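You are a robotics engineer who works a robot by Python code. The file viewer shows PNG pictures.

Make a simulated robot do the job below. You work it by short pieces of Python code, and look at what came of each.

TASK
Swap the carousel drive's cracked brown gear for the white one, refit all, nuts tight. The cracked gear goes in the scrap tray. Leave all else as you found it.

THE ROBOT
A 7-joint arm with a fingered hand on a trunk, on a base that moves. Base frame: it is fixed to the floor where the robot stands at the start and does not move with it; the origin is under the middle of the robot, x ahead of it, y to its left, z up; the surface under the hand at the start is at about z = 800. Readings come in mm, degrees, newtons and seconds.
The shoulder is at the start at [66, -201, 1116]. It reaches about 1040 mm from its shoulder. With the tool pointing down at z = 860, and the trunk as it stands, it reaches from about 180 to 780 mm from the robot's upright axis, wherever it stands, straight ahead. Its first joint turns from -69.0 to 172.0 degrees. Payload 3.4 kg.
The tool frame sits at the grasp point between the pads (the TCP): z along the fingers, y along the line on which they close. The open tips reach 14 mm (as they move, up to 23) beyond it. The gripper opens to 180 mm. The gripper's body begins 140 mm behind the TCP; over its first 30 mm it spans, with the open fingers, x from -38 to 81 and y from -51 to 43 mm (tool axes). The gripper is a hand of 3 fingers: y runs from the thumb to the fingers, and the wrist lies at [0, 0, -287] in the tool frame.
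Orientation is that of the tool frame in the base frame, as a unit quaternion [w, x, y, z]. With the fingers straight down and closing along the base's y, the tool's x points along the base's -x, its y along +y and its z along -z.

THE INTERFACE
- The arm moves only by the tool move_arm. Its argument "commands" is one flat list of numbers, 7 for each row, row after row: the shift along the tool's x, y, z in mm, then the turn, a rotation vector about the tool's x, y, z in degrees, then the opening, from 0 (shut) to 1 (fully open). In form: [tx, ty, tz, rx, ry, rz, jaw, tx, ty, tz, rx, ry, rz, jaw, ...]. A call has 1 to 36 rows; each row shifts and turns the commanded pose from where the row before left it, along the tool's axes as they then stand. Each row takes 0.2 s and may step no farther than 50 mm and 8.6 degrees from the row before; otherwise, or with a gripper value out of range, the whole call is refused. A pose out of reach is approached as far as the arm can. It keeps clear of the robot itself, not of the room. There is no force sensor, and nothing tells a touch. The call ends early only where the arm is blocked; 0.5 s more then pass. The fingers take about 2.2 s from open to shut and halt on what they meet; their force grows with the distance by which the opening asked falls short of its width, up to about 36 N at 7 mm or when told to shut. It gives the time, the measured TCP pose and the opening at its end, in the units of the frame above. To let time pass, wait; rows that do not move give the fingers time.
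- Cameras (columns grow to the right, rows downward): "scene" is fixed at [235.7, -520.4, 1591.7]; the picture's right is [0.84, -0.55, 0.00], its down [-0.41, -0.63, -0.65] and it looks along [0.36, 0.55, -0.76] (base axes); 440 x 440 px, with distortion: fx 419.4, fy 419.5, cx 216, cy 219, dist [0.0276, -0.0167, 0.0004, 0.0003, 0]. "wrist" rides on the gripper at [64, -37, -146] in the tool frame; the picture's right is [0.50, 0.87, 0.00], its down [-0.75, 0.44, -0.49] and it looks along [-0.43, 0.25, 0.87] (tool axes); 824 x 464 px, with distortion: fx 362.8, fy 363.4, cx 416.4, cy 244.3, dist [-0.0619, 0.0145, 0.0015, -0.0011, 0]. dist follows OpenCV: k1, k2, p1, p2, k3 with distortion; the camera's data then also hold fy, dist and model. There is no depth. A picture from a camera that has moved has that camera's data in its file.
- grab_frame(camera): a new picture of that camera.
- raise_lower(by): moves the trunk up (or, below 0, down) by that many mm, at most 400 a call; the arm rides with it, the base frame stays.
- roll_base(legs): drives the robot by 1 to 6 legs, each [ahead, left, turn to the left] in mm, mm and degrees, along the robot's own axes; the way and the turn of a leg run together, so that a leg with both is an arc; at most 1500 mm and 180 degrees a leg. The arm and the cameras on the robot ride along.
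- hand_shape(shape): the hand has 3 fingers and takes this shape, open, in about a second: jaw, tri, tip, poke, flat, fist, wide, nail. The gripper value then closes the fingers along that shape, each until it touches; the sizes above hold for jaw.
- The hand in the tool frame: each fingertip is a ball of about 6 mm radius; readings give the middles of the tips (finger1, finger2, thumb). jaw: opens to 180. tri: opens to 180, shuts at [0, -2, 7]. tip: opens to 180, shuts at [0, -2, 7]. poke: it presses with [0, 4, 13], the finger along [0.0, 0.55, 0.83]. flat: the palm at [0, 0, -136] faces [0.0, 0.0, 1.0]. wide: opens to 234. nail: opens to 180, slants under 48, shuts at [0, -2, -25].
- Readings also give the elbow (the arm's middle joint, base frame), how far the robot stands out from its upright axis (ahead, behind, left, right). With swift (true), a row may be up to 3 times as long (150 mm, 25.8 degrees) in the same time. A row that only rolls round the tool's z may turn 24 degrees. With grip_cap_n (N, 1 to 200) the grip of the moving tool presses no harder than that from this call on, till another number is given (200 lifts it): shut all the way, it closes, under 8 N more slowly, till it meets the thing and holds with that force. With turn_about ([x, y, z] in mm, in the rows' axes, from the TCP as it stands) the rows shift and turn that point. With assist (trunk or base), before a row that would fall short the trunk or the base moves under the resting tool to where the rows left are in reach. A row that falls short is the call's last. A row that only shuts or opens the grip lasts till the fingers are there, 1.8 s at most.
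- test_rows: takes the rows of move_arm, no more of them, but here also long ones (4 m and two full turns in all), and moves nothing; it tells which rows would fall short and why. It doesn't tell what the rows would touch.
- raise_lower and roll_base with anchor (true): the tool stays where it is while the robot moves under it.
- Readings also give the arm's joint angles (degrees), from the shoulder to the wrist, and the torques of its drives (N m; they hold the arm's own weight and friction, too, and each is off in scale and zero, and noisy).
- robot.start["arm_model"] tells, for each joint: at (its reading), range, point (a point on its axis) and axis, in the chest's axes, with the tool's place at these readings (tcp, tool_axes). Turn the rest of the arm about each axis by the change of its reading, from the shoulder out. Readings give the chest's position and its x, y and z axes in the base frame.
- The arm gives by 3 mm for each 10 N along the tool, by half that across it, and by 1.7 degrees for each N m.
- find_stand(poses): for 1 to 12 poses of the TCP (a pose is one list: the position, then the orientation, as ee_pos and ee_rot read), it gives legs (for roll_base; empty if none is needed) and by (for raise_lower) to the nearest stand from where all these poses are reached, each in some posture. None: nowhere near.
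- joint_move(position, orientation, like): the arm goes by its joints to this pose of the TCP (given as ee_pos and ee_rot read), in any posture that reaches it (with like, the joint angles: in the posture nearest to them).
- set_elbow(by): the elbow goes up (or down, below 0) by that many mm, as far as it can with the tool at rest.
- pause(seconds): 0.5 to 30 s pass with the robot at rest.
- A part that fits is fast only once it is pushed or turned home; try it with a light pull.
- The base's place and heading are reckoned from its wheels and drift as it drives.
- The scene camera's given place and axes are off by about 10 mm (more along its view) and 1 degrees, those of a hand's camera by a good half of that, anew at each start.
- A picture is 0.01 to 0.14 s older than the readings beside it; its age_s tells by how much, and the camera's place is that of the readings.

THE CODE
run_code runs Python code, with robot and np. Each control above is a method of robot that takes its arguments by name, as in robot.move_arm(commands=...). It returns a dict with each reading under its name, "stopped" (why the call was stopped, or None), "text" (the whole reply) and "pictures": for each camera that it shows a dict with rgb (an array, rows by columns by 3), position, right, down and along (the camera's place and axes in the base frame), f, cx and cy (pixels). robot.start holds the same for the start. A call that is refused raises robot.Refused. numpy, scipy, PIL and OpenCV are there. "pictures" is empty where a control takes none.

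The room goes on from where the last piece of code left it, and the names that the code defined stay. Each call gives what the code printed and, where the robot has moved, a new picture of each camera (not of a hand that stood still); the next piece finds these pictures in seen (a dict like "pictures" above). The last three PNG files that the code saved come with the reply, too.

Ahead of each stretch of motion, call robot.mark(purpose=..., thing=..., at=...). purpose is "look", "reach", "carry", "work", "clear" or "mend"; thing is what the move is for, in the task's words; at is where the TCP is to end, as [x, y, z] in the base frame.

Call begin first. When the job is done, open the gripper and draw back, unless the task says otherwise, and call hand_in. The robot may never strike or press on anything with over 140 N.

Request:
begin()

```text
The code runs in /workdir/runs/start0.
t: 0.0
ee_pos: [326.3, 300.4, 1029.5]
ee_rot: [0.0, 0.0, 1.0, 0.001]
opening: 180.0
shape: jaw
fingertips: [[83.4, 47.9, 6.9], [-83.8, 48.2, 7.5], [-0.1, -96.2, 7.5]]
joint angles: [128.0, -16.2, -77.9, 94.2, 117.9, -91.0, 23.7]
joint torques: [13.02, 7.73, 11.17, -3.49, -0.82, 0.31, 0.16]
elbow: [381.1, -64.4, 1297.2]
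trunk travel left (down, up): [-225.0, 317.0]
robot x, y, heading: [0.8, -4.0, -0.0]
stands out: [465.0, 255.0, 357.0, 274.0]
chest position: [50.1, -0.0, 1118.6]
chest axes: [[0.9873, 0.0, -0.1587], [0.0, 1.0, 0.0002], [0.1587, -0.0002, 0.9873]]
at 0 s; pictures: scene, wrist
```

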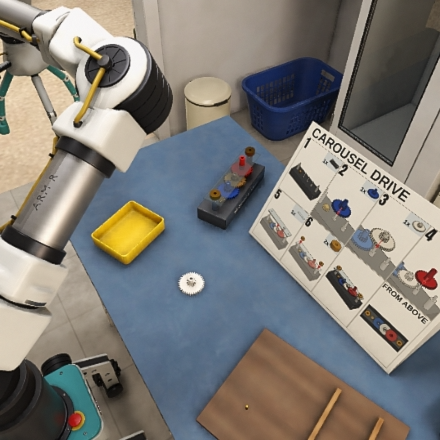

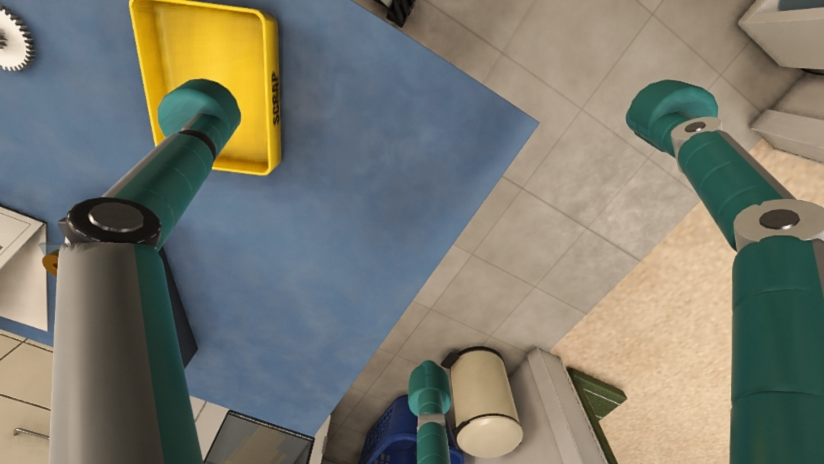

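```python
import numpy as np, cv2
from PIL import Image
print(robot.start.keys())
for k,v in robot.start.items():
    if k not in ('pictures','text'): print(k,v)
P=robot.start['pictures']
for k,v in P.items():
    print(k,{a:b for a,b in v.items() if a!='rgb'})
def crop(rgb,box,s,name):
    x0,y0,x1,y1=box
    im=cv2.resize(np.ascontiguousarray(rgb[y0:y1,x0:x1]),None,fx=s,fy=s,interpolation=cv2.INTER_CUBIC)
    Image.fromarray(im).save(name)
crop(P['scene']['rgb'],(240,110,440,380),5,'a.png')
crop(P['scene']['rgb'],(170,130,290,250),8,'b.png')
crop(P['scene']['rgb'],(0,0,440,440),2.5,'c.png')
```

```text
dict_keys(['stopped', 'text', 't', 'ee_pos', 'ee_rot', 'opening', 'shape', 'fingertips', 'joint angles', 'joint torques', 'elbow', 'trunk travel left (down, up)', 'robot x, y, heading', 'stands out', 'chest position', 'chest axes', 'pictures', 'arm_model'])
stopped None
t 0.0
ee_pos [326.3, 300.4, 1029.5]
ee_rot [0.0, 0.0, 1.0, 0.001]
opening 180.0
shape jaw
fingertips [[83.4, 47.9, 6.9], [-83.8, 48.2, 7.5], [-0.1, -96.2, 7.5]]
joint angles [128.0, -16.2, -77.9, 94.2, 117.9, -91.0, 23.7]
joint torques [13.02, 7.73, 11.17, -3.49, -0.82, 0.31, 0.16]
elbow [381.1, -64.4, 1297.2]
trunk travel left (down, up) [-225.0, 317.0]
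robot x, y, heading [0.8, -4.0, -0.0]
stands out [465.0, 255.0, 357.0, 274.0]
chest position [50.1, -0.0, 1118.6]
chest axes [[0.9873, 0.0, -0.1587], [0.0, 1.0, 0.0002], [0.1587, -0.0002, 0.9873]]
arm_model {'at': [128.0, -16.24, -77.85, 94.21, 117.85, -90.96, 23.7], 'range': [[-66.0, 170.0], [-23.0, 147.0], [-147.0, 147.0], [2.0, 144.0], [-164.0, 164.0], [-115.0, 115.0], [-172.0, 172.0]], 'point': [[16.2, -125.9, 0.2], [16.2, -200.8, 0.2], [103.3, -168.5, 68.7], [295.4, -63.0, 228.5], [273.4, 52.2, 242.1], [236.9, 300.0, 240.4], [245.7, 300.1, 186.1]], 'axis': [[0.0, -1.0, 0.0002], [0.6184, -0.0001, -0.7859], [0.7545, 0.2798, 0.5936], [-0.5583, -0.2019, 0.8047], [-0.3995, 0.9155, -0.0474], [0.9037, 0.4019, 0.1472], [0.1606, 0.0006, -0.987]], 'slides': [False, False, False, False, False, False, False], 'tcp': [283.0, 300.2, -43.1], 'tool_axes': [[-0.987, 0.0, -0.1606], [-0.0001, 1.0, 0.0006], [0.1606, 0.0006, -0.987]]}
scene {'position': array([ 235.7, -520.4, 1591.7]), 'right': array([ 0.8375, -0.5464,  0.    ]), 'down': array([-0.4135, -0.6339, -0.6536]), 'along': array([ 0.3571,  0.5474, -0.7569]), 'f': 419.4, 'cx': 216.0, 'cy': 219.0, 'fy': 419.5, 'dist': array([ 0.0276, -0.0167,  0.0004,  0.0003,  0.    ]), 'model': 'radial', 'age_s': 0.13}
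wrist {'position': array([ 262.3,  262.4, 1173.9]), 'right': array([-0.5009,  0.8655,  0.0017]), 'down': array([0.7543, 0.4355, 0.4914]), 'along': array([ 0.4245,  0.2474, -0.871 ]), 'f': 362.8, 'cx': 416.4, 'cy': 244.3, 'fy': 363.4, 'dist': array([-0.0619,  0.0145,  0.0015, -0.0011,  0.    ]), 'model': 'radial', 'age_s': 0.106}
at 0 s; pictures: a.png, b.png, c.png
```

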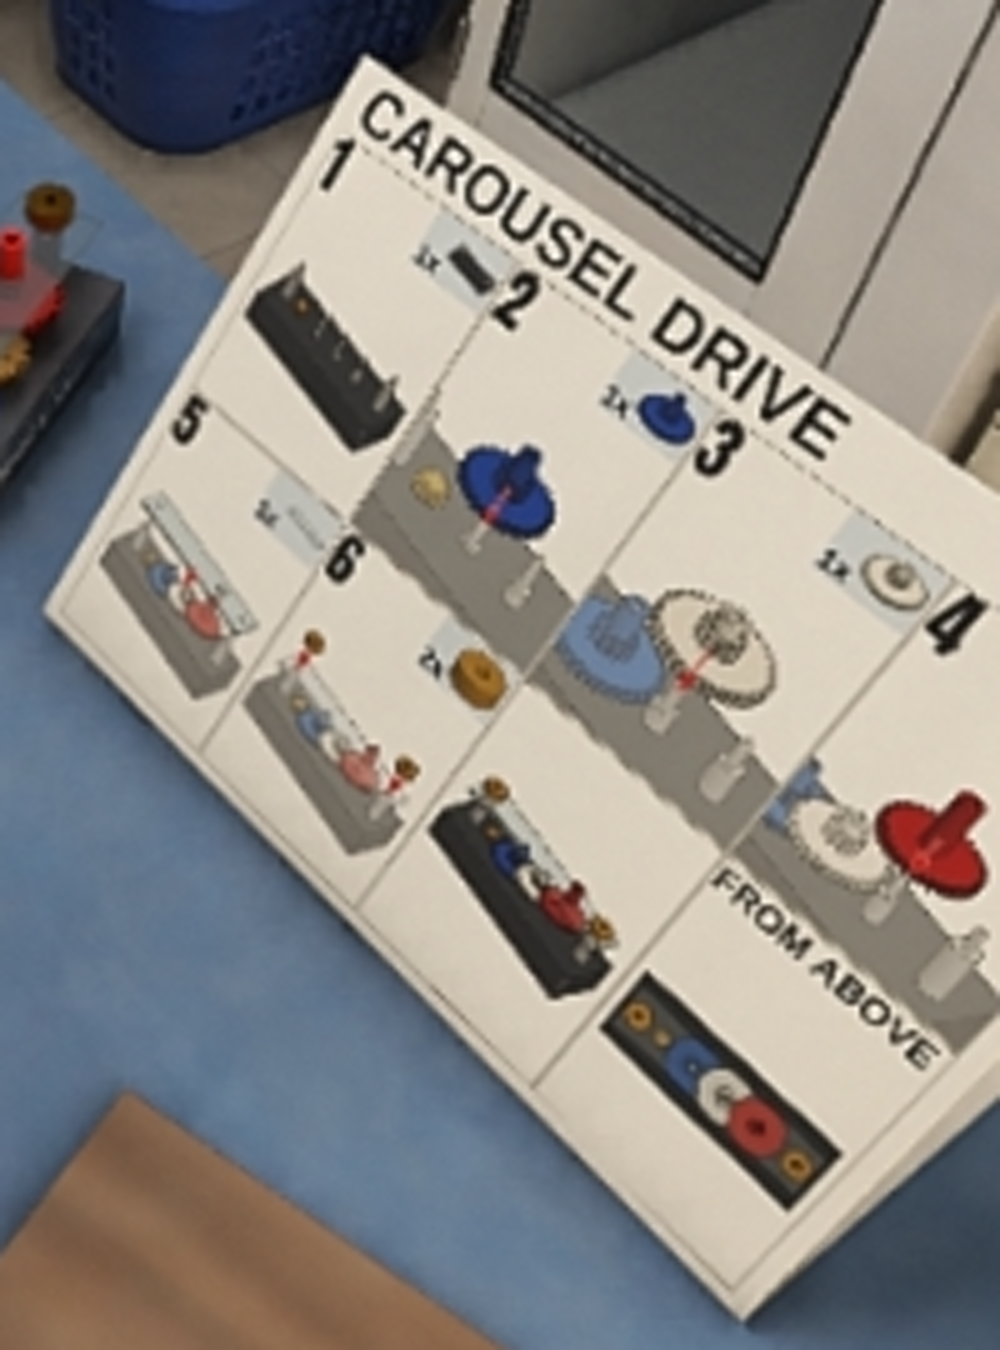

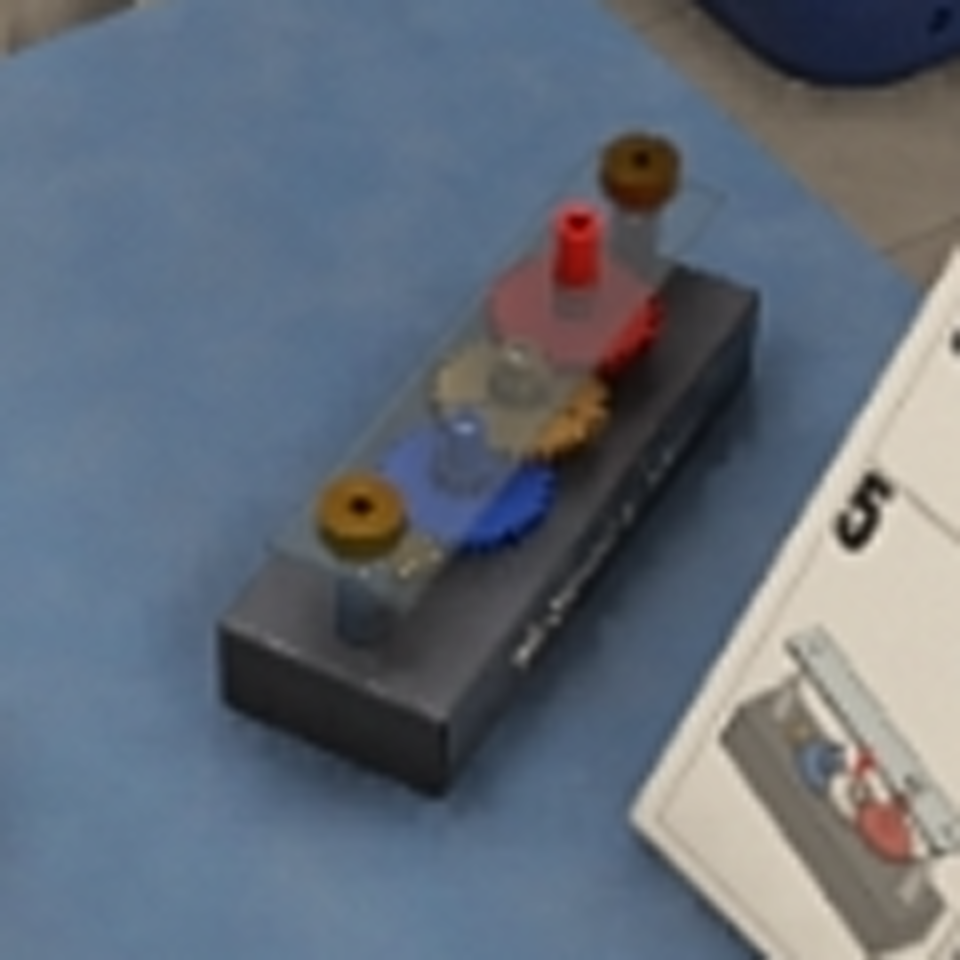

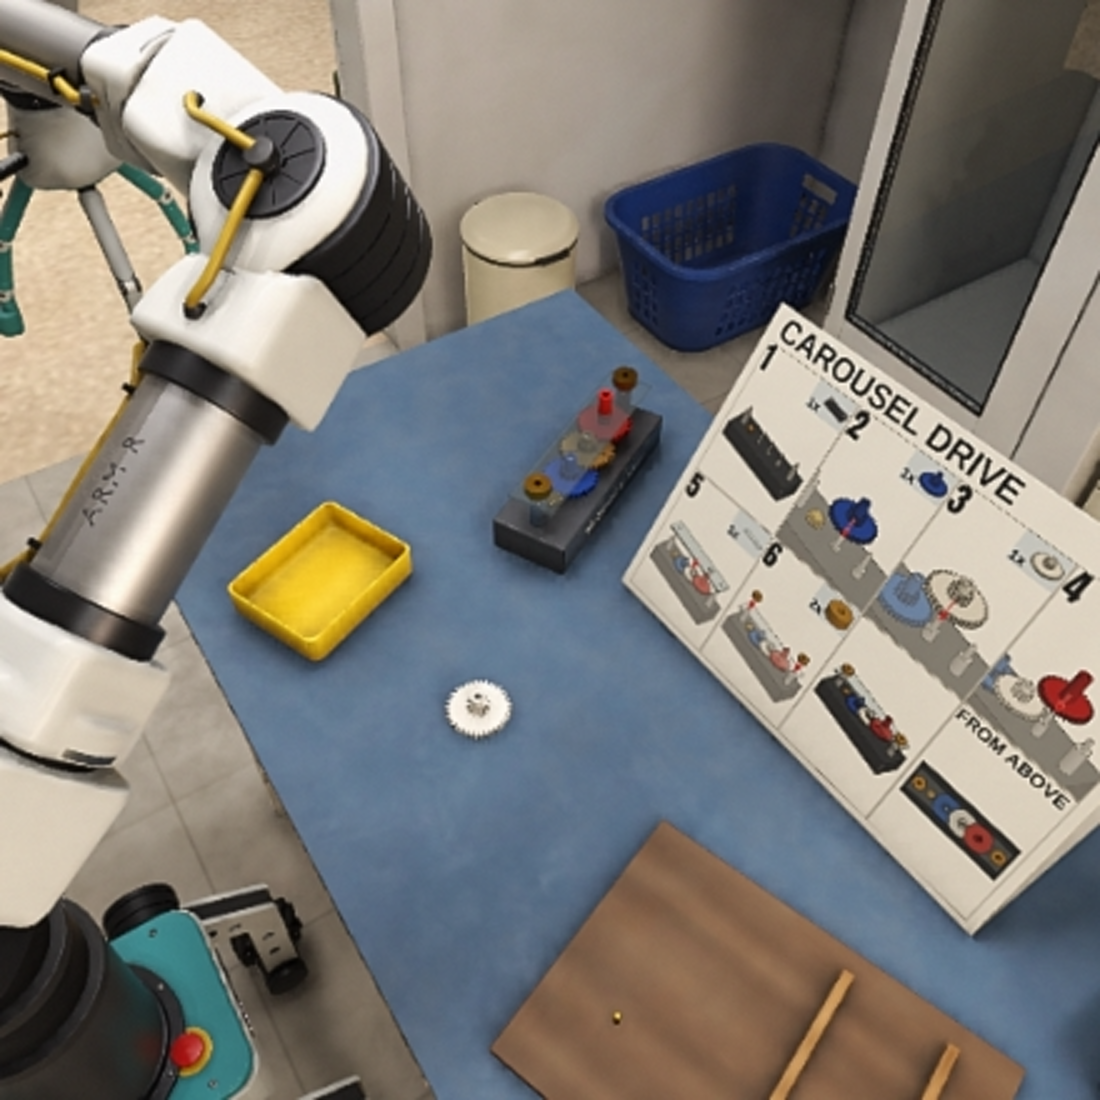

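```python
from scipy.spatial.transform import Rotation as Rot
def Kof(c): return np.array([[c['f'],0,c['cx']],[0,c.get('fy',c['f']),c['cy']],[0,0,1.]])
def Rof(c): return np.array([c['right'],c['down'],c['along']])
def ray(c,u,v):
    p=cv2.undistortPointsIter(np.array([[[u,v]]],float),Kof(c),np.array(c['dist'],float),None,None,(cv2.TERM_CRITERIA_COUNT|cv2.TERM_CRITERIA_EPS,50,1e-9))[0,0]
    d=Rof(c).T@np.array([p[0],p[1],1.]); return d/np.linalg.norm(d)
def onz(c,u,v,z):
    d=ray(c,u,v); o=np.array(c['position']); return o+d*(z-o[2])/d[2]
def proj(c,X):
    X=np.atleast_2d(np.array(X,float)); Xc=(X-c['position'])@Rof(c).T
    p,_=cv2.projectPoints(Xc,np.zeros(3),np.zeros(3),Kof(c),np.array(c['dist'],float)); return p[:,0]
def tri(obs):
    A=np.zeros((3,3));b=np.zeros(3)
    for c,u,v in obs:
        d=ray(c,u,v);M=np.eye(3)-np.outer(d,d);A+=M;b+=M@c['position']
    X=np.linalg.solve(A,b)
    return X,[np.round(proj(c,X)[0]-[u,v],1) for c,u,v in obs]
S0=P['scene'];W0=P['wrist']
def b2(x,y): return (170+(x+.5)/8-.5,130+(y+.5)/8-.5)
for n,(x,y),z in [('bl bottom',(222,702),800),('br bottom',(442,797),800),('far r bottom',(757,368),800),('bl top',(220,626),830),('br top',(445,718),830),('far r top',(758,292),830),('nut1',(361,507),880),('nut2',(641,160),880),('red top',(577,217),890)]:
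    print(n,onz(S0,*b2(x,y),z).round(1))
print('white',onz(S0,191,283,805),onz(W0,5,40,805))
for u,v in [(230/2.5,587/2.5),(330/2.5,503/2.5),(410/2.5,545/2.5),(317/2.5,643/2.5)]: print('tray',onz(S0,u,v,825))
print('board',onz(S0,249,232,800),onz(S0,389,373,800))
print('wood',onz(S0,266,329,815),onz(S0,197,419,815))
print('table corner',onz(S0,229,116,800),onz(W0,539,123,800),onz(W0,314,437,800))
crop(W0['rgb'],(0,0,330,464),3,'a.png')
crop(S0['rgb'],(170,262,214,306),16,'b.png')
```

```text
bl bottom [573.1  82.4 800. ]
br bottom [609.3  12.9 800. ]
far r bottom [805.5 111.6 800. ]
bl top [575.9  86.3 830. ]
br top [613.   17.6 830. ]
far r top [806.7 117.  830. ]
nut1 [613.4  64.3 880. ]
nut2 [776.2 147.  880. ]
red top [735.2 126.2 890. ]
white [459.97587205 -76.47793961 805.        ] [443.65164576 -72.53557468 805.        ]
tray [328.38897685 151.49519597 825.        ]
tray [453.4008108  198.39166577 825.        ]
tray [493.80572705 105.51526359 825.        ]
tray [368.70542186  48.60303415 825.        ]
board [653.54953371 -26.53920537 800.        ] [ 672.7850909  -446.59446777  800.        ]
wood [ 527.45650589 -255.34156052  815.        ] [ 325.51357211 -322.62084714  815.        ]
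table corner [878.46472831 389.78653832 800.        ] [261.02432542 405.47475902 800.        ] [864.08023772 406.67372977 800.        ]
at 0 s; pictures: a.png, b.png
```

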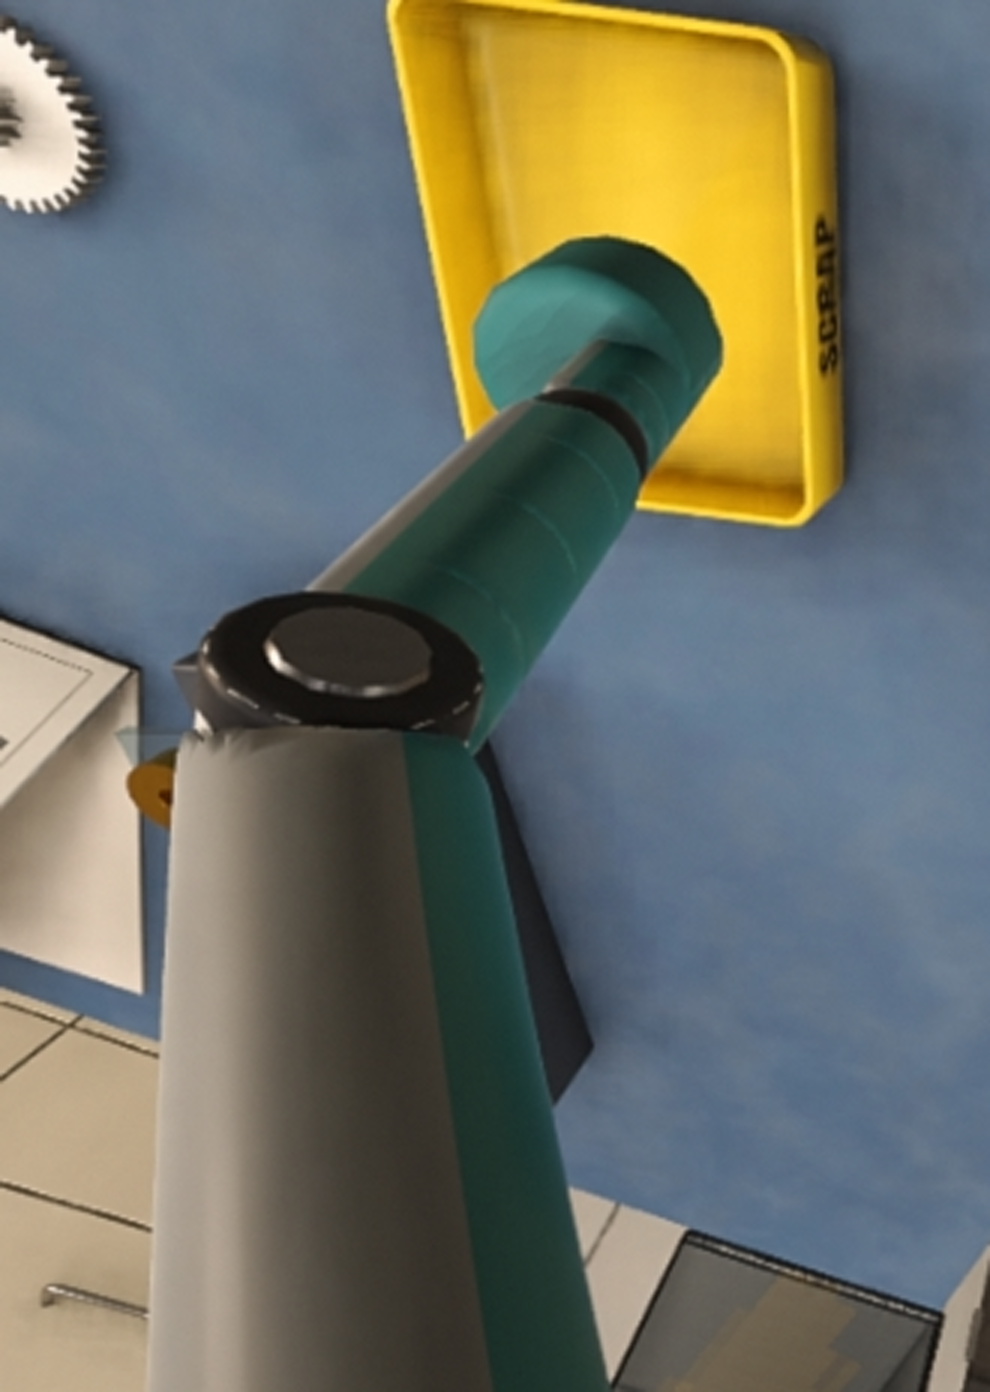

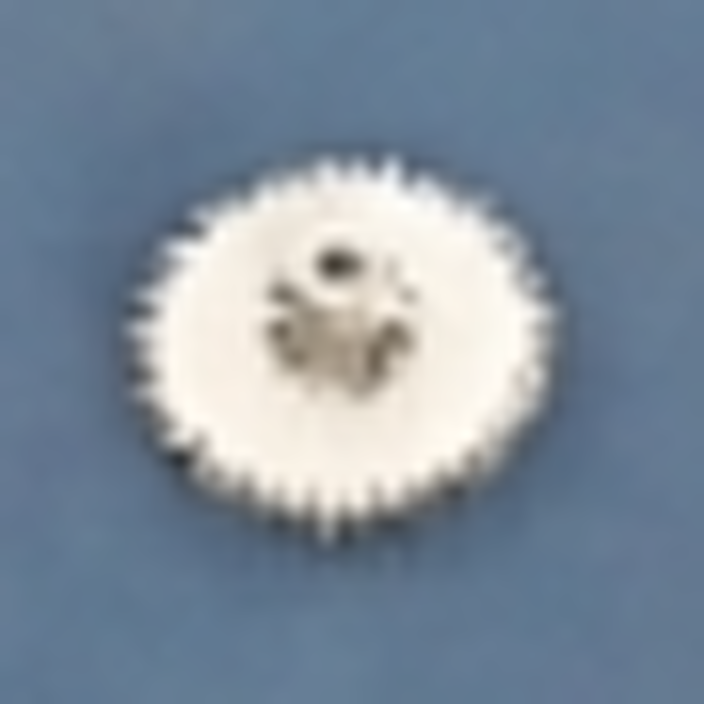

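```python
def Rdown(yaw):
    # yaw=0: tool x=-X, y=+Y ; yaw about base z
    return Rot.from_euler('z',yaw,degrees=True)*Rot.from_quat([0,1,0,0])
def q_of(R):
    x,y,z,w=R.as_quat(); return [w,x,y,z]
def R_of(q): return Rot.from_quat([q[1],q[2],q[3],q[0]])
for uv in [(70,241),(110,330),(172,438)]: print('edge',onz(S0,*uv,800).round())
for uv,z in [((119,370),150),((122,390),100),((100,400),250),((142,434),150)]: print('base',onz(S0,*uv,z).round())
for z in (900,950,1000,1050): print('board top',onz(S0,313,121,z).round())
poses=[]
for p in [(776,147,870),(776,147,980),(613,64,870),(455,-75,810),(410,125,850),(560,220,810)]:
    for yaw in (0,120): poses.append(list(p)+q_of(Rdown(yaw)))
print(robot.find_stand(poses=poses))
```

```text
edge [281. 184. 800.]
edge [267. -79. 800.]
edge [ 276. -321.  800.]
base [259. 129. 150.]
base [240.  81. 100.]
base [170.  31. 250.]
base [235. -96. 150.]
board top [975. 131. 900.]
board top [922.  84. 950.]
board top [ 869.   37. 1000.]
board top [ 815.  -11. 1050.]
{'stopped': None, 'text': 'legs: [[0.0, 0.0, 60.0]]\nby: 0.0', 'legs': [[0.0, 0.0, 60.0]], 'by': 0.0, 'pictures': {}}
at 0 s; pictures: scene, wrist
```

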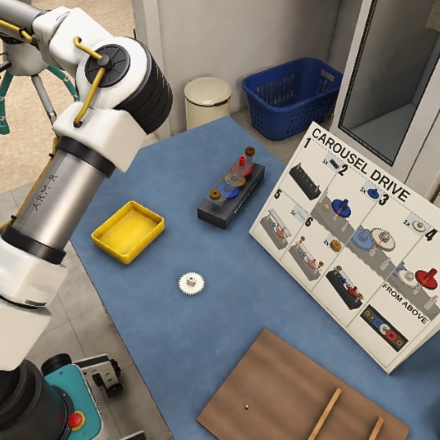

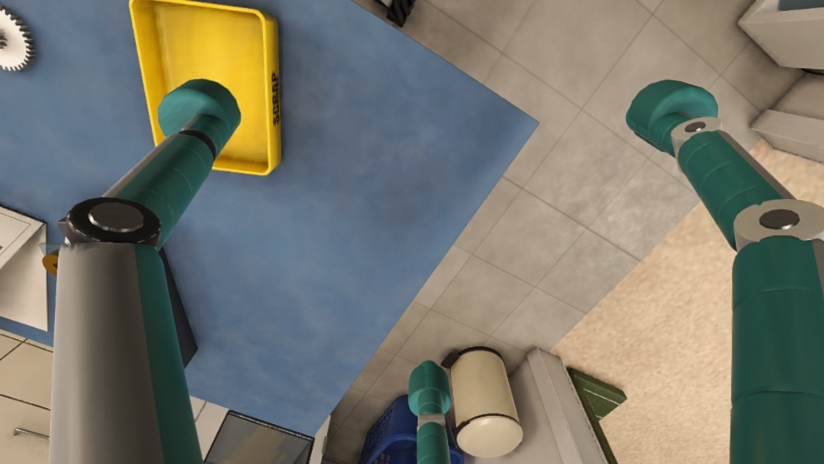

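```python
for uv in [(752,128),(740,25),(824,160),(803,72),(570,368),(625,402)]: print(uv,onz(W0,*uv,0).round(),onz(W0,*uv,300).round())
crop(W0['rgb'],(560,0,824,240),4,'a.png')
crop(S0['rgb'],(0,300,200,440),5,'b.png')
```

```text
(752, 128) [-102. 1334.    0.] [  -9. 1060.  300.]
(740, 25) [-270. 1044.    0.] [-134.  844.  300.]
(824, 160) [-171. 1657.    0.] [ -60. 1301.  300.]
(803, 72) [-296. 1325.    0.] [-153. 1054.  300.]
(570, 368) [1049. 1555.    0.] [ 848. 1225.  300.]
(625, 402) [1100. 1986.    0.] [ 886. 1545.  300.]
at 0 s; pictures: a.png, b.png
```

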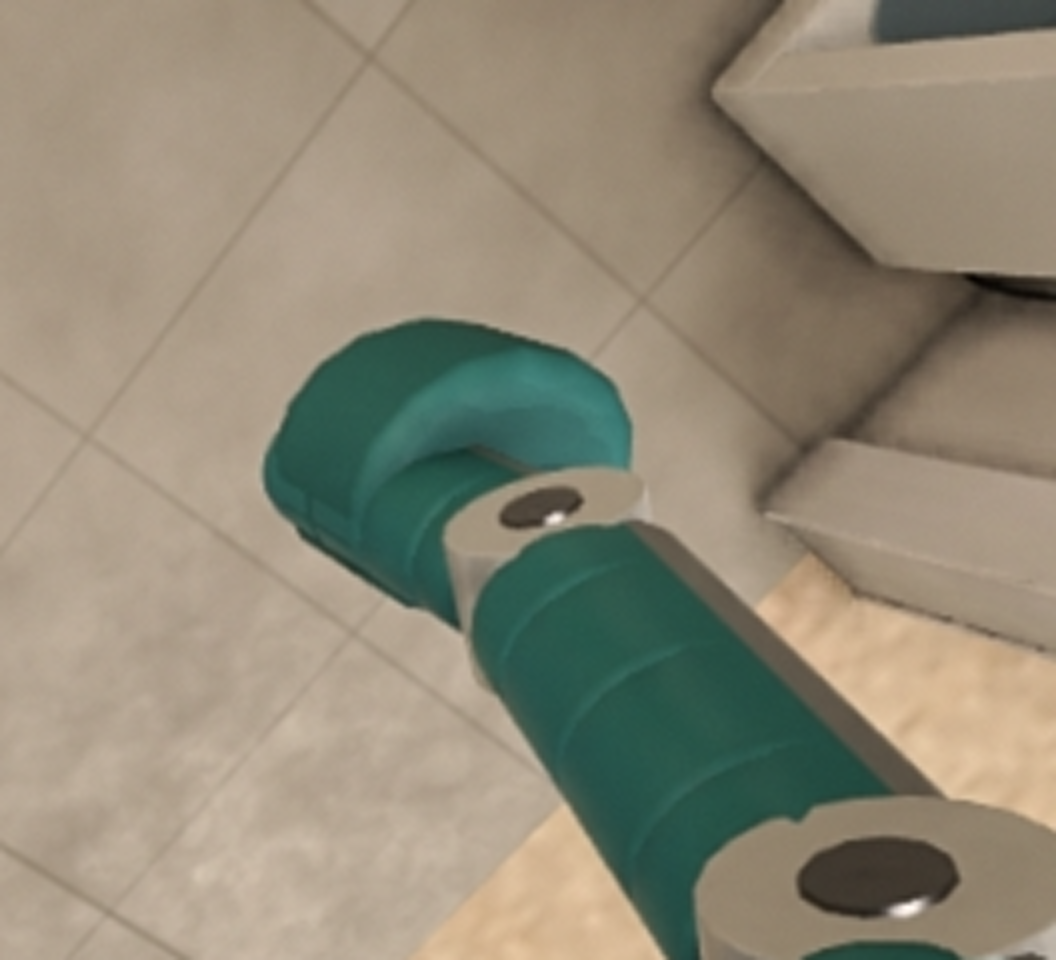

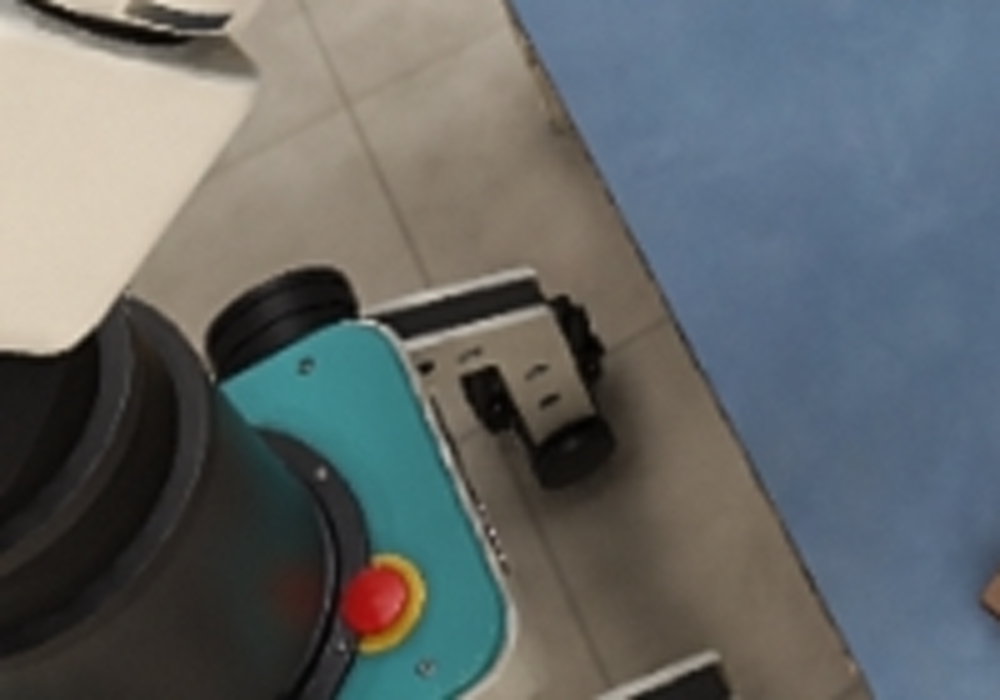

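```python
def show(r):
    for k in ['stopped','t','ee_pos','ee_rot','opening','fingertips','joint angles','joint torques','elbow','robot x, y, heading','chest position']:
        if k in r: print(k,r[k])
robot.mark(purpose='reach',thing='carousel drive',at=[326,300,1030])
r=robot.roll_base(legs=[[40,80,35]],anchor=True)
print(r['text'])
```

```text
t: 5.6
ee_pos: [329.0, 297.7, 1030.2]
ee_rot: [-0.001, 0.004, 1.0, 0.002]
opening: 180.0
shape: jaw
fingertips: [[83.4, 47.9, 6.9], [-83.8, 48.2, 7.5], [-0.1, -96.2, 7.5]]
joint angles: [129.9, 30.5, -81.6, 131.2, 125.7, -89.8, 47.5]
joint torques: [13.3, 0.71, 9.73, -4.21, -0.78, 0.23, 0.08]
elbow: [517.7, -12.8, 1302.4]
trunk travel left (down, up): [-226.0, 316.0]
robot x, y, heading: [12.0, 88.1, 34.7]
stands out: [482.0, 283.0, 262.0, 442.0]
chest position: [56.7, 113.1, 1120.2]
chest axes: [[0.8143, 0.5587, -0.1574], [-0.5654, 0.8248, 0.0031], [0.1316, 0.0865, 0.9875]]
at 6 s; pictures: scene, wrist
```

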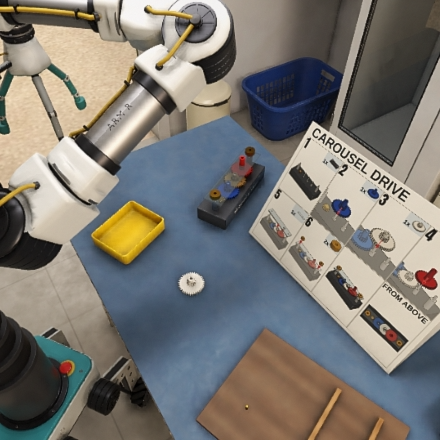

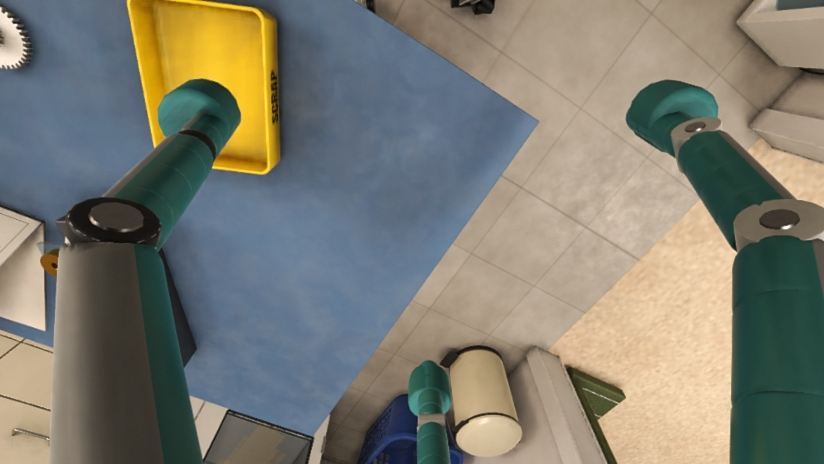

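```python
import pickle
class St: pass
st=St(); st.p=np.array(r['ee_pos'],float); st.R=R_of(r['ee_rot']); st.jaw=1.0; st.yaw=0.0; st.last=r
LOG=[]; PICS={}
def plan(wps,p,R,yaw,jaw):
    """wps: dicts p,yaw,open(mm),step(mm/row),n ; returns rows"""
    rows=[]
    for w in wps:
        p1=np.array(w.get('p',p),float); y1=w.get('yaw',yaw); j1=w['open']/180. if 'open' in w else jaw
        tilt0=(R*Rdown(yaw).inv()).as_rotvec(); tilt1=np.radians(np.array(w.get('tilt',[0,0,0]),float))
        d=np.linalg.norm(p1-p); dy=abs(y1-yaw); dt=np.degrees(np.linalg.norm(tilt1-tilt0))
        ys=w.get('ystep',8.2)
        n=max(1,int(np.ceil(d/w.get('step',40))),int(np.ceil(np.hypot(dy,dt)/ys)),w.get('n',1))
        p0=p.copy();y0=yaw;j0=jaw
        for i in range(1,n+1):
            s=i/n
            pn=p0+(p1-p0)*s; yn=y0+(y1-y0)*s; Rn=Rot.from_rotvec(tilt0+(tilt1-tilt0)*s)*Rdown(yn)
            jn=j1 if w.get('jnow') else j0+(j1-j0)*s
            t=R.inv().apply(pn-p); rv=np.degrees((R.inv()*Rn).as_rotvec())
            t[np.abs(t)<1e-6]=0; rv[np.abs(rv)<1e-6]=0
            rows.append(list(t)+list(rv)+[float(np.clip(jn,0,1))]); p,R=pn,Rn
        yaw=y1;jaw=j1
    return rows,p,R,yaw,jaw
def yaw_of(R,near):
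    M=(R*Rdown(0).inv()).as_matrix(); y=np.degrees(np.arctan2(M[1,0]-M[0,1],M[0,0]+M[1,1])); return near+((y-near+180)%360-180)
def test(*wps):
    rows,*_=plan(wps,st.p.copy(),st.R,st.yaw,st.jaw)
    print(len(rows),robot.test_rows(commands=[float(x) for r_ in rows for x in r_])['text'])
def go(*wps,name=None,quiet=False,**kw):
    rows,p,R,yaw,jaw=plan(wps,st.p.copy(),st.R,st.yaw,st.jaw)
    assert len(rows)<=36,len(rows)
    r=robot.move_arm(commands=[float(x) for r_ in rows for x in r_],**kw)
    st.p,st.R,st.yaw,st.jaw,st.last=p,R,yaw,jaw,r
    Rm=R_of(r['ee_rot']); ym=yaw_of(Rm,yaw); tl=np.degrees((Rm*Rdown(ym).inv()).as_rotvec())
    LOG.append((p.copy(),yaw,jaw,{k:v for k,v in r.items() if k!='pictures'}))
    if not quiet or r['stopped']:
        print(f"[{name}] t={r['t']} stop={r['stopped']} cmd={p.round(1)} yaw={yaw:.1f} | pos={r['ee_pos']} yaw={ym:.1f} tilt={tl[:2].round(2)} open={r['opening']}")
        print('   tips',r['fingertips'],'\n   q',r['joint angles'],'tau',r['joint torques'],'elbow',r['elbow'])
    if r['stopped']: print(r['text'])
    if name: snap(name,r)
    return r
def snap(name,r=None):
    r=r or st.last
    pics=r.get('pictures') or {}
    c=pics.get('wrist')
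    if c is None: c=robot.grab_frame(camera='wrist')['pictures']['wrist']
    c=dict(c); c['ee_pos']=np.array(r['ee_pos']); c['ee_rot']=r['ee_rot']; c['tips']=np.array(r['fingertips']); c['open']=r['opening']
    PICS[name]=c
    return c
test(dict(p=[635,150,975],yaw=-90))
robot.mark(purpose='reach',thing='near nut',at=[635,150,975])
r=go(dict(p=[635,150,975],yaw=-90),name='L1')
print(r['pictures'].keys())
```

```text
11 every row is in reach
fingertips at the last pose, as now bent (base frame): [[681.0, 233.0, 969.0], [681.0, 67.0, 969.0], [537.0, 150.0, 969.0]]
[L1] t=9.1 stop=None cmd=[635. 150. 975.] yaw=-90.0 | pos=[632.5, 150.6, 977.0] yaw=-89.8 tilt=[-0.16 -0.  ] open=180.0
   tips [[83.4, 47.9, 6.9], [-83.8, 48.2, 7.5], [-0.1, -96.2, 7.5]] 
   q [129.4, 60.5, -102.8, 115.1, 108.9, -96.6, 88.4] tau [14.19, -5.44, 11.85, -1.67, -0.76, 0.27, 0.2] elbow [518.9, -195.5, 1218.3]
dict_keys([])
at 9 s; pictures: scene, wrist
```

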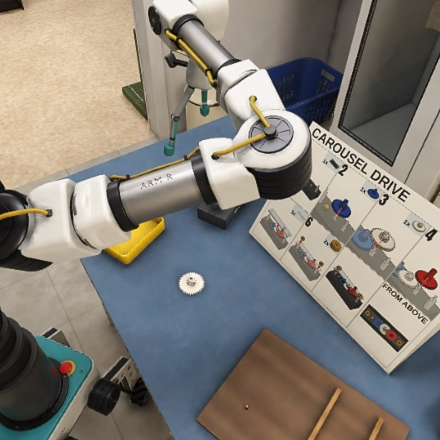

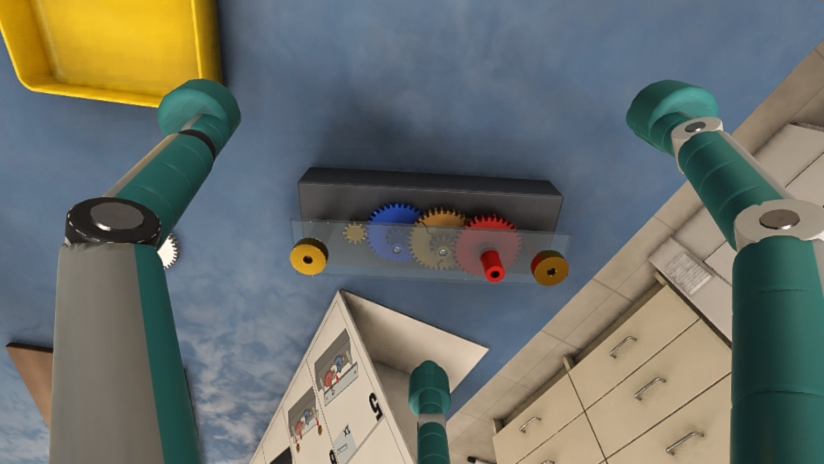

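```python
def zoom(c,box,s,name,grid=10,marks=None,flip=False,gamma=1.0):
    x0,y0,x1,y1=[int(v) for v in box]
    im=cv2.resize(np.ascontiguousarray(c['rgb'][y0:y1,x0:x1]),None,fx=s,fy=s,interpolation=cv2.INTER_CUBIC)
    if gamma!=1: im=(255*(im/255.)**gamma).astype(np.uint8)
    f=lambda u,v:(int(round((u-x0+.5)*s-.5)),int(round((v-y0+.5)*s-.5)))
    if grid:
        for u in range((x0//grid+1)*grid,x1,grid):
            x,_=f(u,0); cv2.line(im,(x,0),(x,8),(255,255,255),1)
            if (u//grid)%2==0: cv2.putText(im,str(u),(x-14,22),0,.42,(255,255,255),1,cv2.LINE_AA)
        for v in range((y0//grid+1)*grid,y1,grid):
            _,y=f(0,v); cv2.line(im,(0,y),(8,y),(255,255,255),1)
            if (v//grid)%2==0: cv2.putText(im,str(v),(10,y+4),0,.42,(255,255,255),1,cv2.LINE_AA)
    if marks is not None:
        for u,v in marks:
            if np.isfinite(u) and abs(u)<5000 and abs(v)<5000: cv2.circle(im,f(u,v),1,(0,255,0),-1)
    Image.fromarray(im).save(name)
c=PICS['L1']; print({a:b for a,b in c.items() if a!='rgb'})
zoom(c,(280,155,440,295),8,'a.png'); zoom(c,(420,155,580,295),8,'b.png')
print(tri([(S0,*b2(361,507)),(c,308,259.5)]),tri([(S0,*b2(641,160)),(c,551,271)]),tri([(S0,*b2(577,217)),(c,494.5,273)]))
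```

```text
{'position': array([ 595.7,  212.6, 1121.1]), 'right': array([ 0.8657,  0.5005, -0.0029]), 'down': array([ 0.4364, -0.752 ,  0.494 ]), 'along': array([ 0.2451, -0.4289, -0.8694]), 'f': 362.8, 'cx': 416.4, 'cy': 244.3, 'fy': 363.4, 'dist': array([-0.0619,  0.0145,  0.0015, -0.0011,  0.    ]), 'model': 'radial', 'age_s': 0.131, 'ee_pos': array([632.5, 150.6, 977. ]), 'ee_rot': [0.001, 0.706, 0.708, -0.001], 'tips': array([[ 83.4,  47.9,   6.9],
       [-83.8,  48.2,   7.5],
       [ -0.1, -96.2,   7.5]]), 'open': 180.0}
(array([600.05787112,  50.07241996, 897.90342152]), [array([-1.5,  0.6]), array([3.5, 3.8])]) (array([761.7020098 , 131.55973007, 895.10492711]), [array([-0.7,  0.7]), array([2.5, 2.2])]) (array([721.37211328, 112.13649129, 903.92373081]), [array([-1. ,  0.9]), array([3.2, 3.2])])
at 9 s; pictures: a.png, b.png
```

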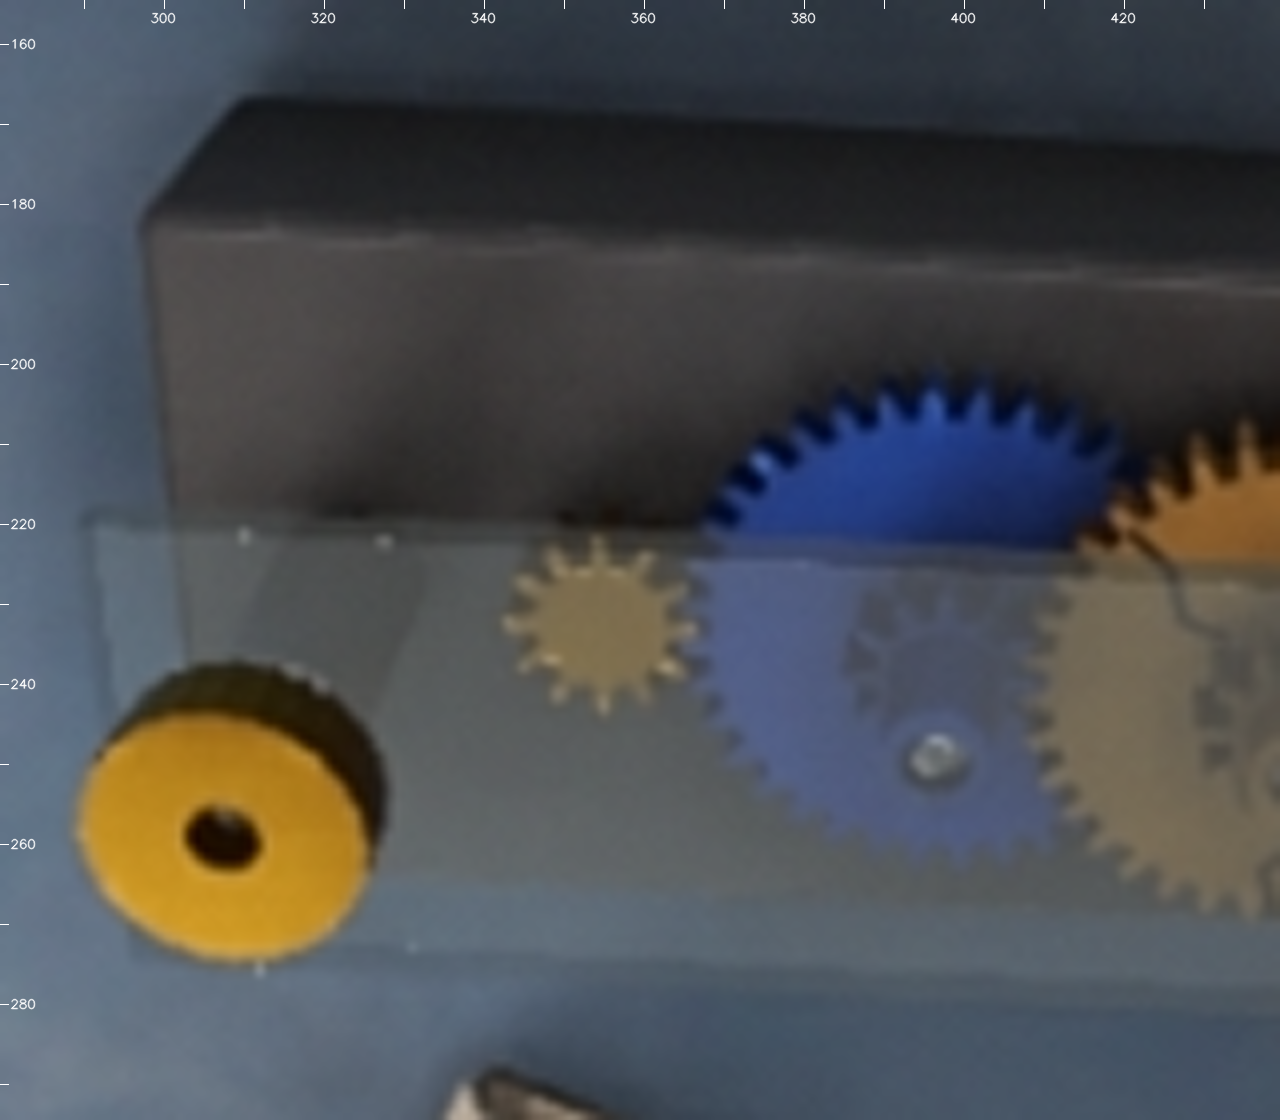

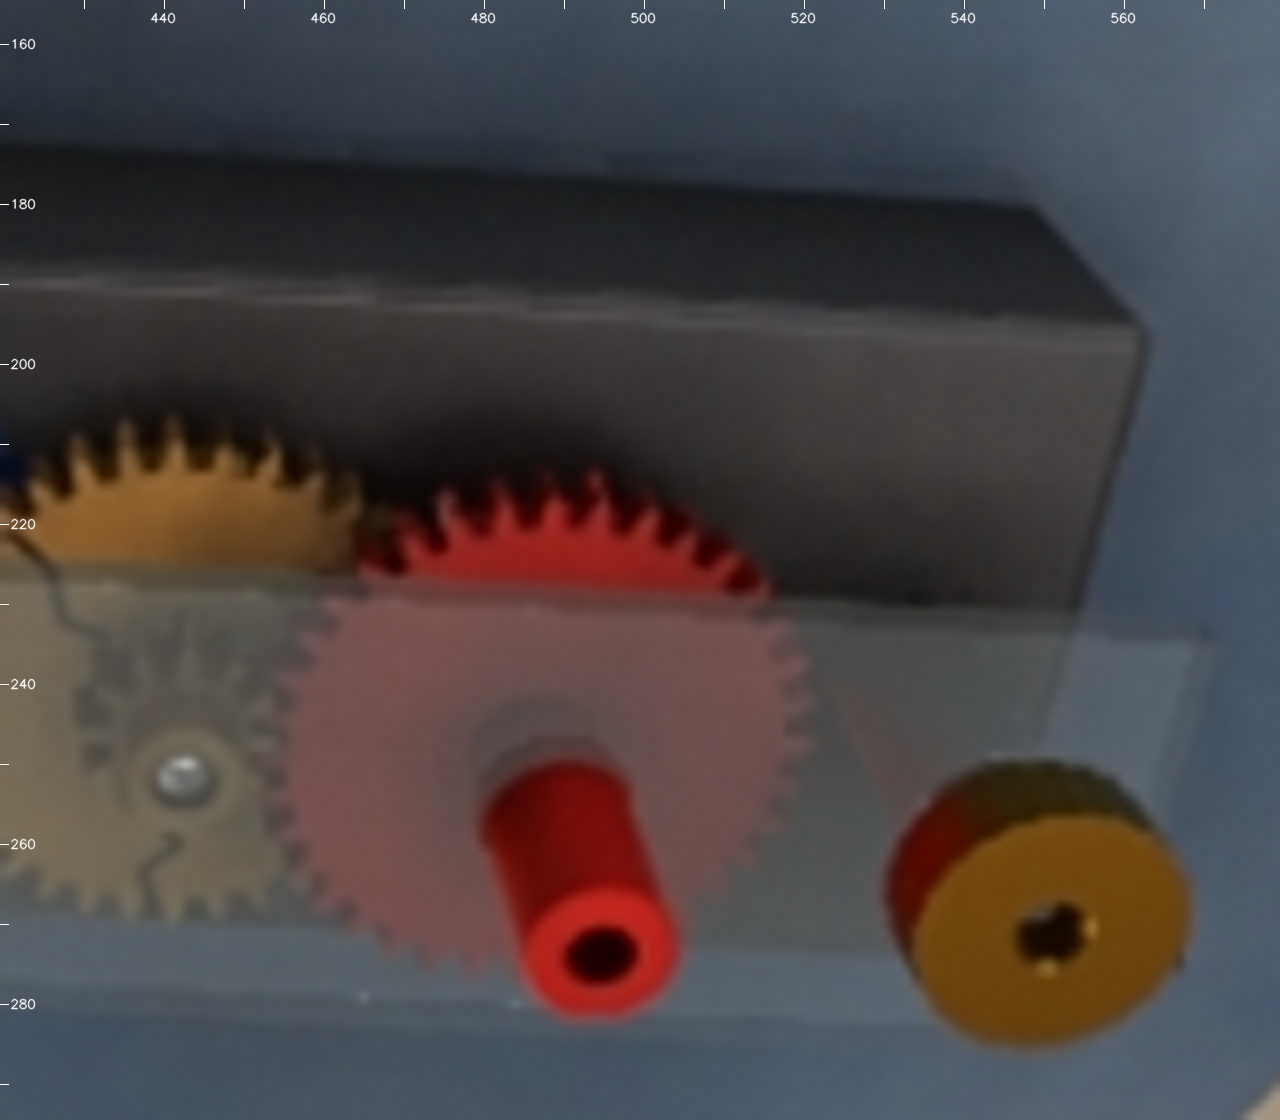

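```python
st.p=np.array([632.5,150.5,976.5]); st.R=Rdown(-90)*Rot.identity()
robot.mark(purpose='reach',thing='near nut',at=[603,54,945])
r=go(dict(p=[603,54,945],yaw=-160,open=80),name='L2')
c=PICS['L2']
```

```text
[L2] t=11.6 stop=None cmd=[603.  54. 945.] yaw=-160.0 | pos=[602.2, 54.1, 944.0] yaw=-159.9 tilt=[0.21 0.15] open=77.6
   tips [[38.3, 22.2, 7.7], [-38.7, 22.3, 8.2], [-0.1, -45.0, 7.1]] 
   q [130.7, 76.9, -104.7, 128.1, 105.6, -98.5, 155.7] tau [9.32, -6.27, 11.06, -1.72, -0.95, 0.33, 0.13] elbow [474.2, -284.2, 1174.5]
at 12 s; pictures: scene, wrist
```

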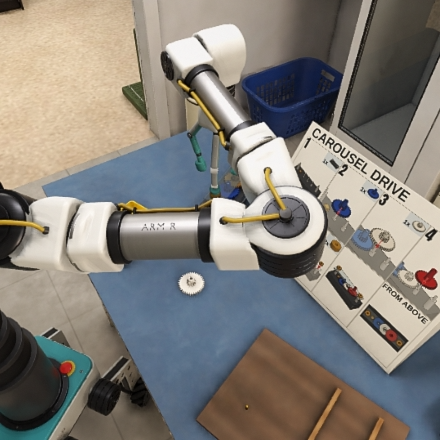

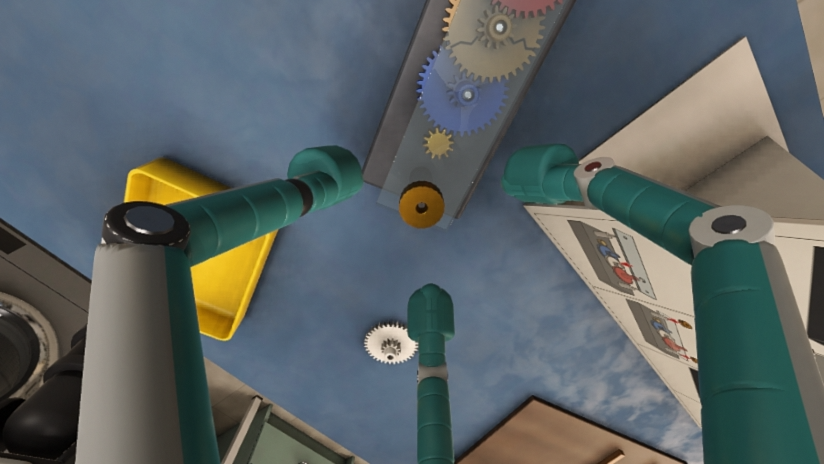

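```python
c=PICS['L2']
def tool2base(c,X): return R_of(c['ee_rot']).apply(X)+c['ee_pos']
zoom(c,(350,120,500,250),8,'a.png'); zoom(c,(405,0,565,140),8,'b.png'); zoom(c,(270,120,630,400),3.5,'c.png',marks=proj(c,tool2base(c,c['tips'])))
for n in PICS:
    c=PICS[n];R=R_of(c['ee_rot']);print(R.inv().apply(c['position']-c['ee_pos']),R.inv().apply(Rof(c)).round(4))
```

```text
[  61.695969    -36.62504106 -144.27495894] [[ 0.4981  0.8671  0.0015]
 [-0.7546  0.4343 -0.4919]
 [-0.4271  0.2439  0.8706]]
[  63.52377347  -35.19056047 -144.43121081] [[ 0.4993  0.8664 -0.0023]
 [-0.7551  0.4339 -0.4916]
 [-0.4249  0.2473  0.8708]]
at 12 s; pictures: a.png, b.png, c.png
```

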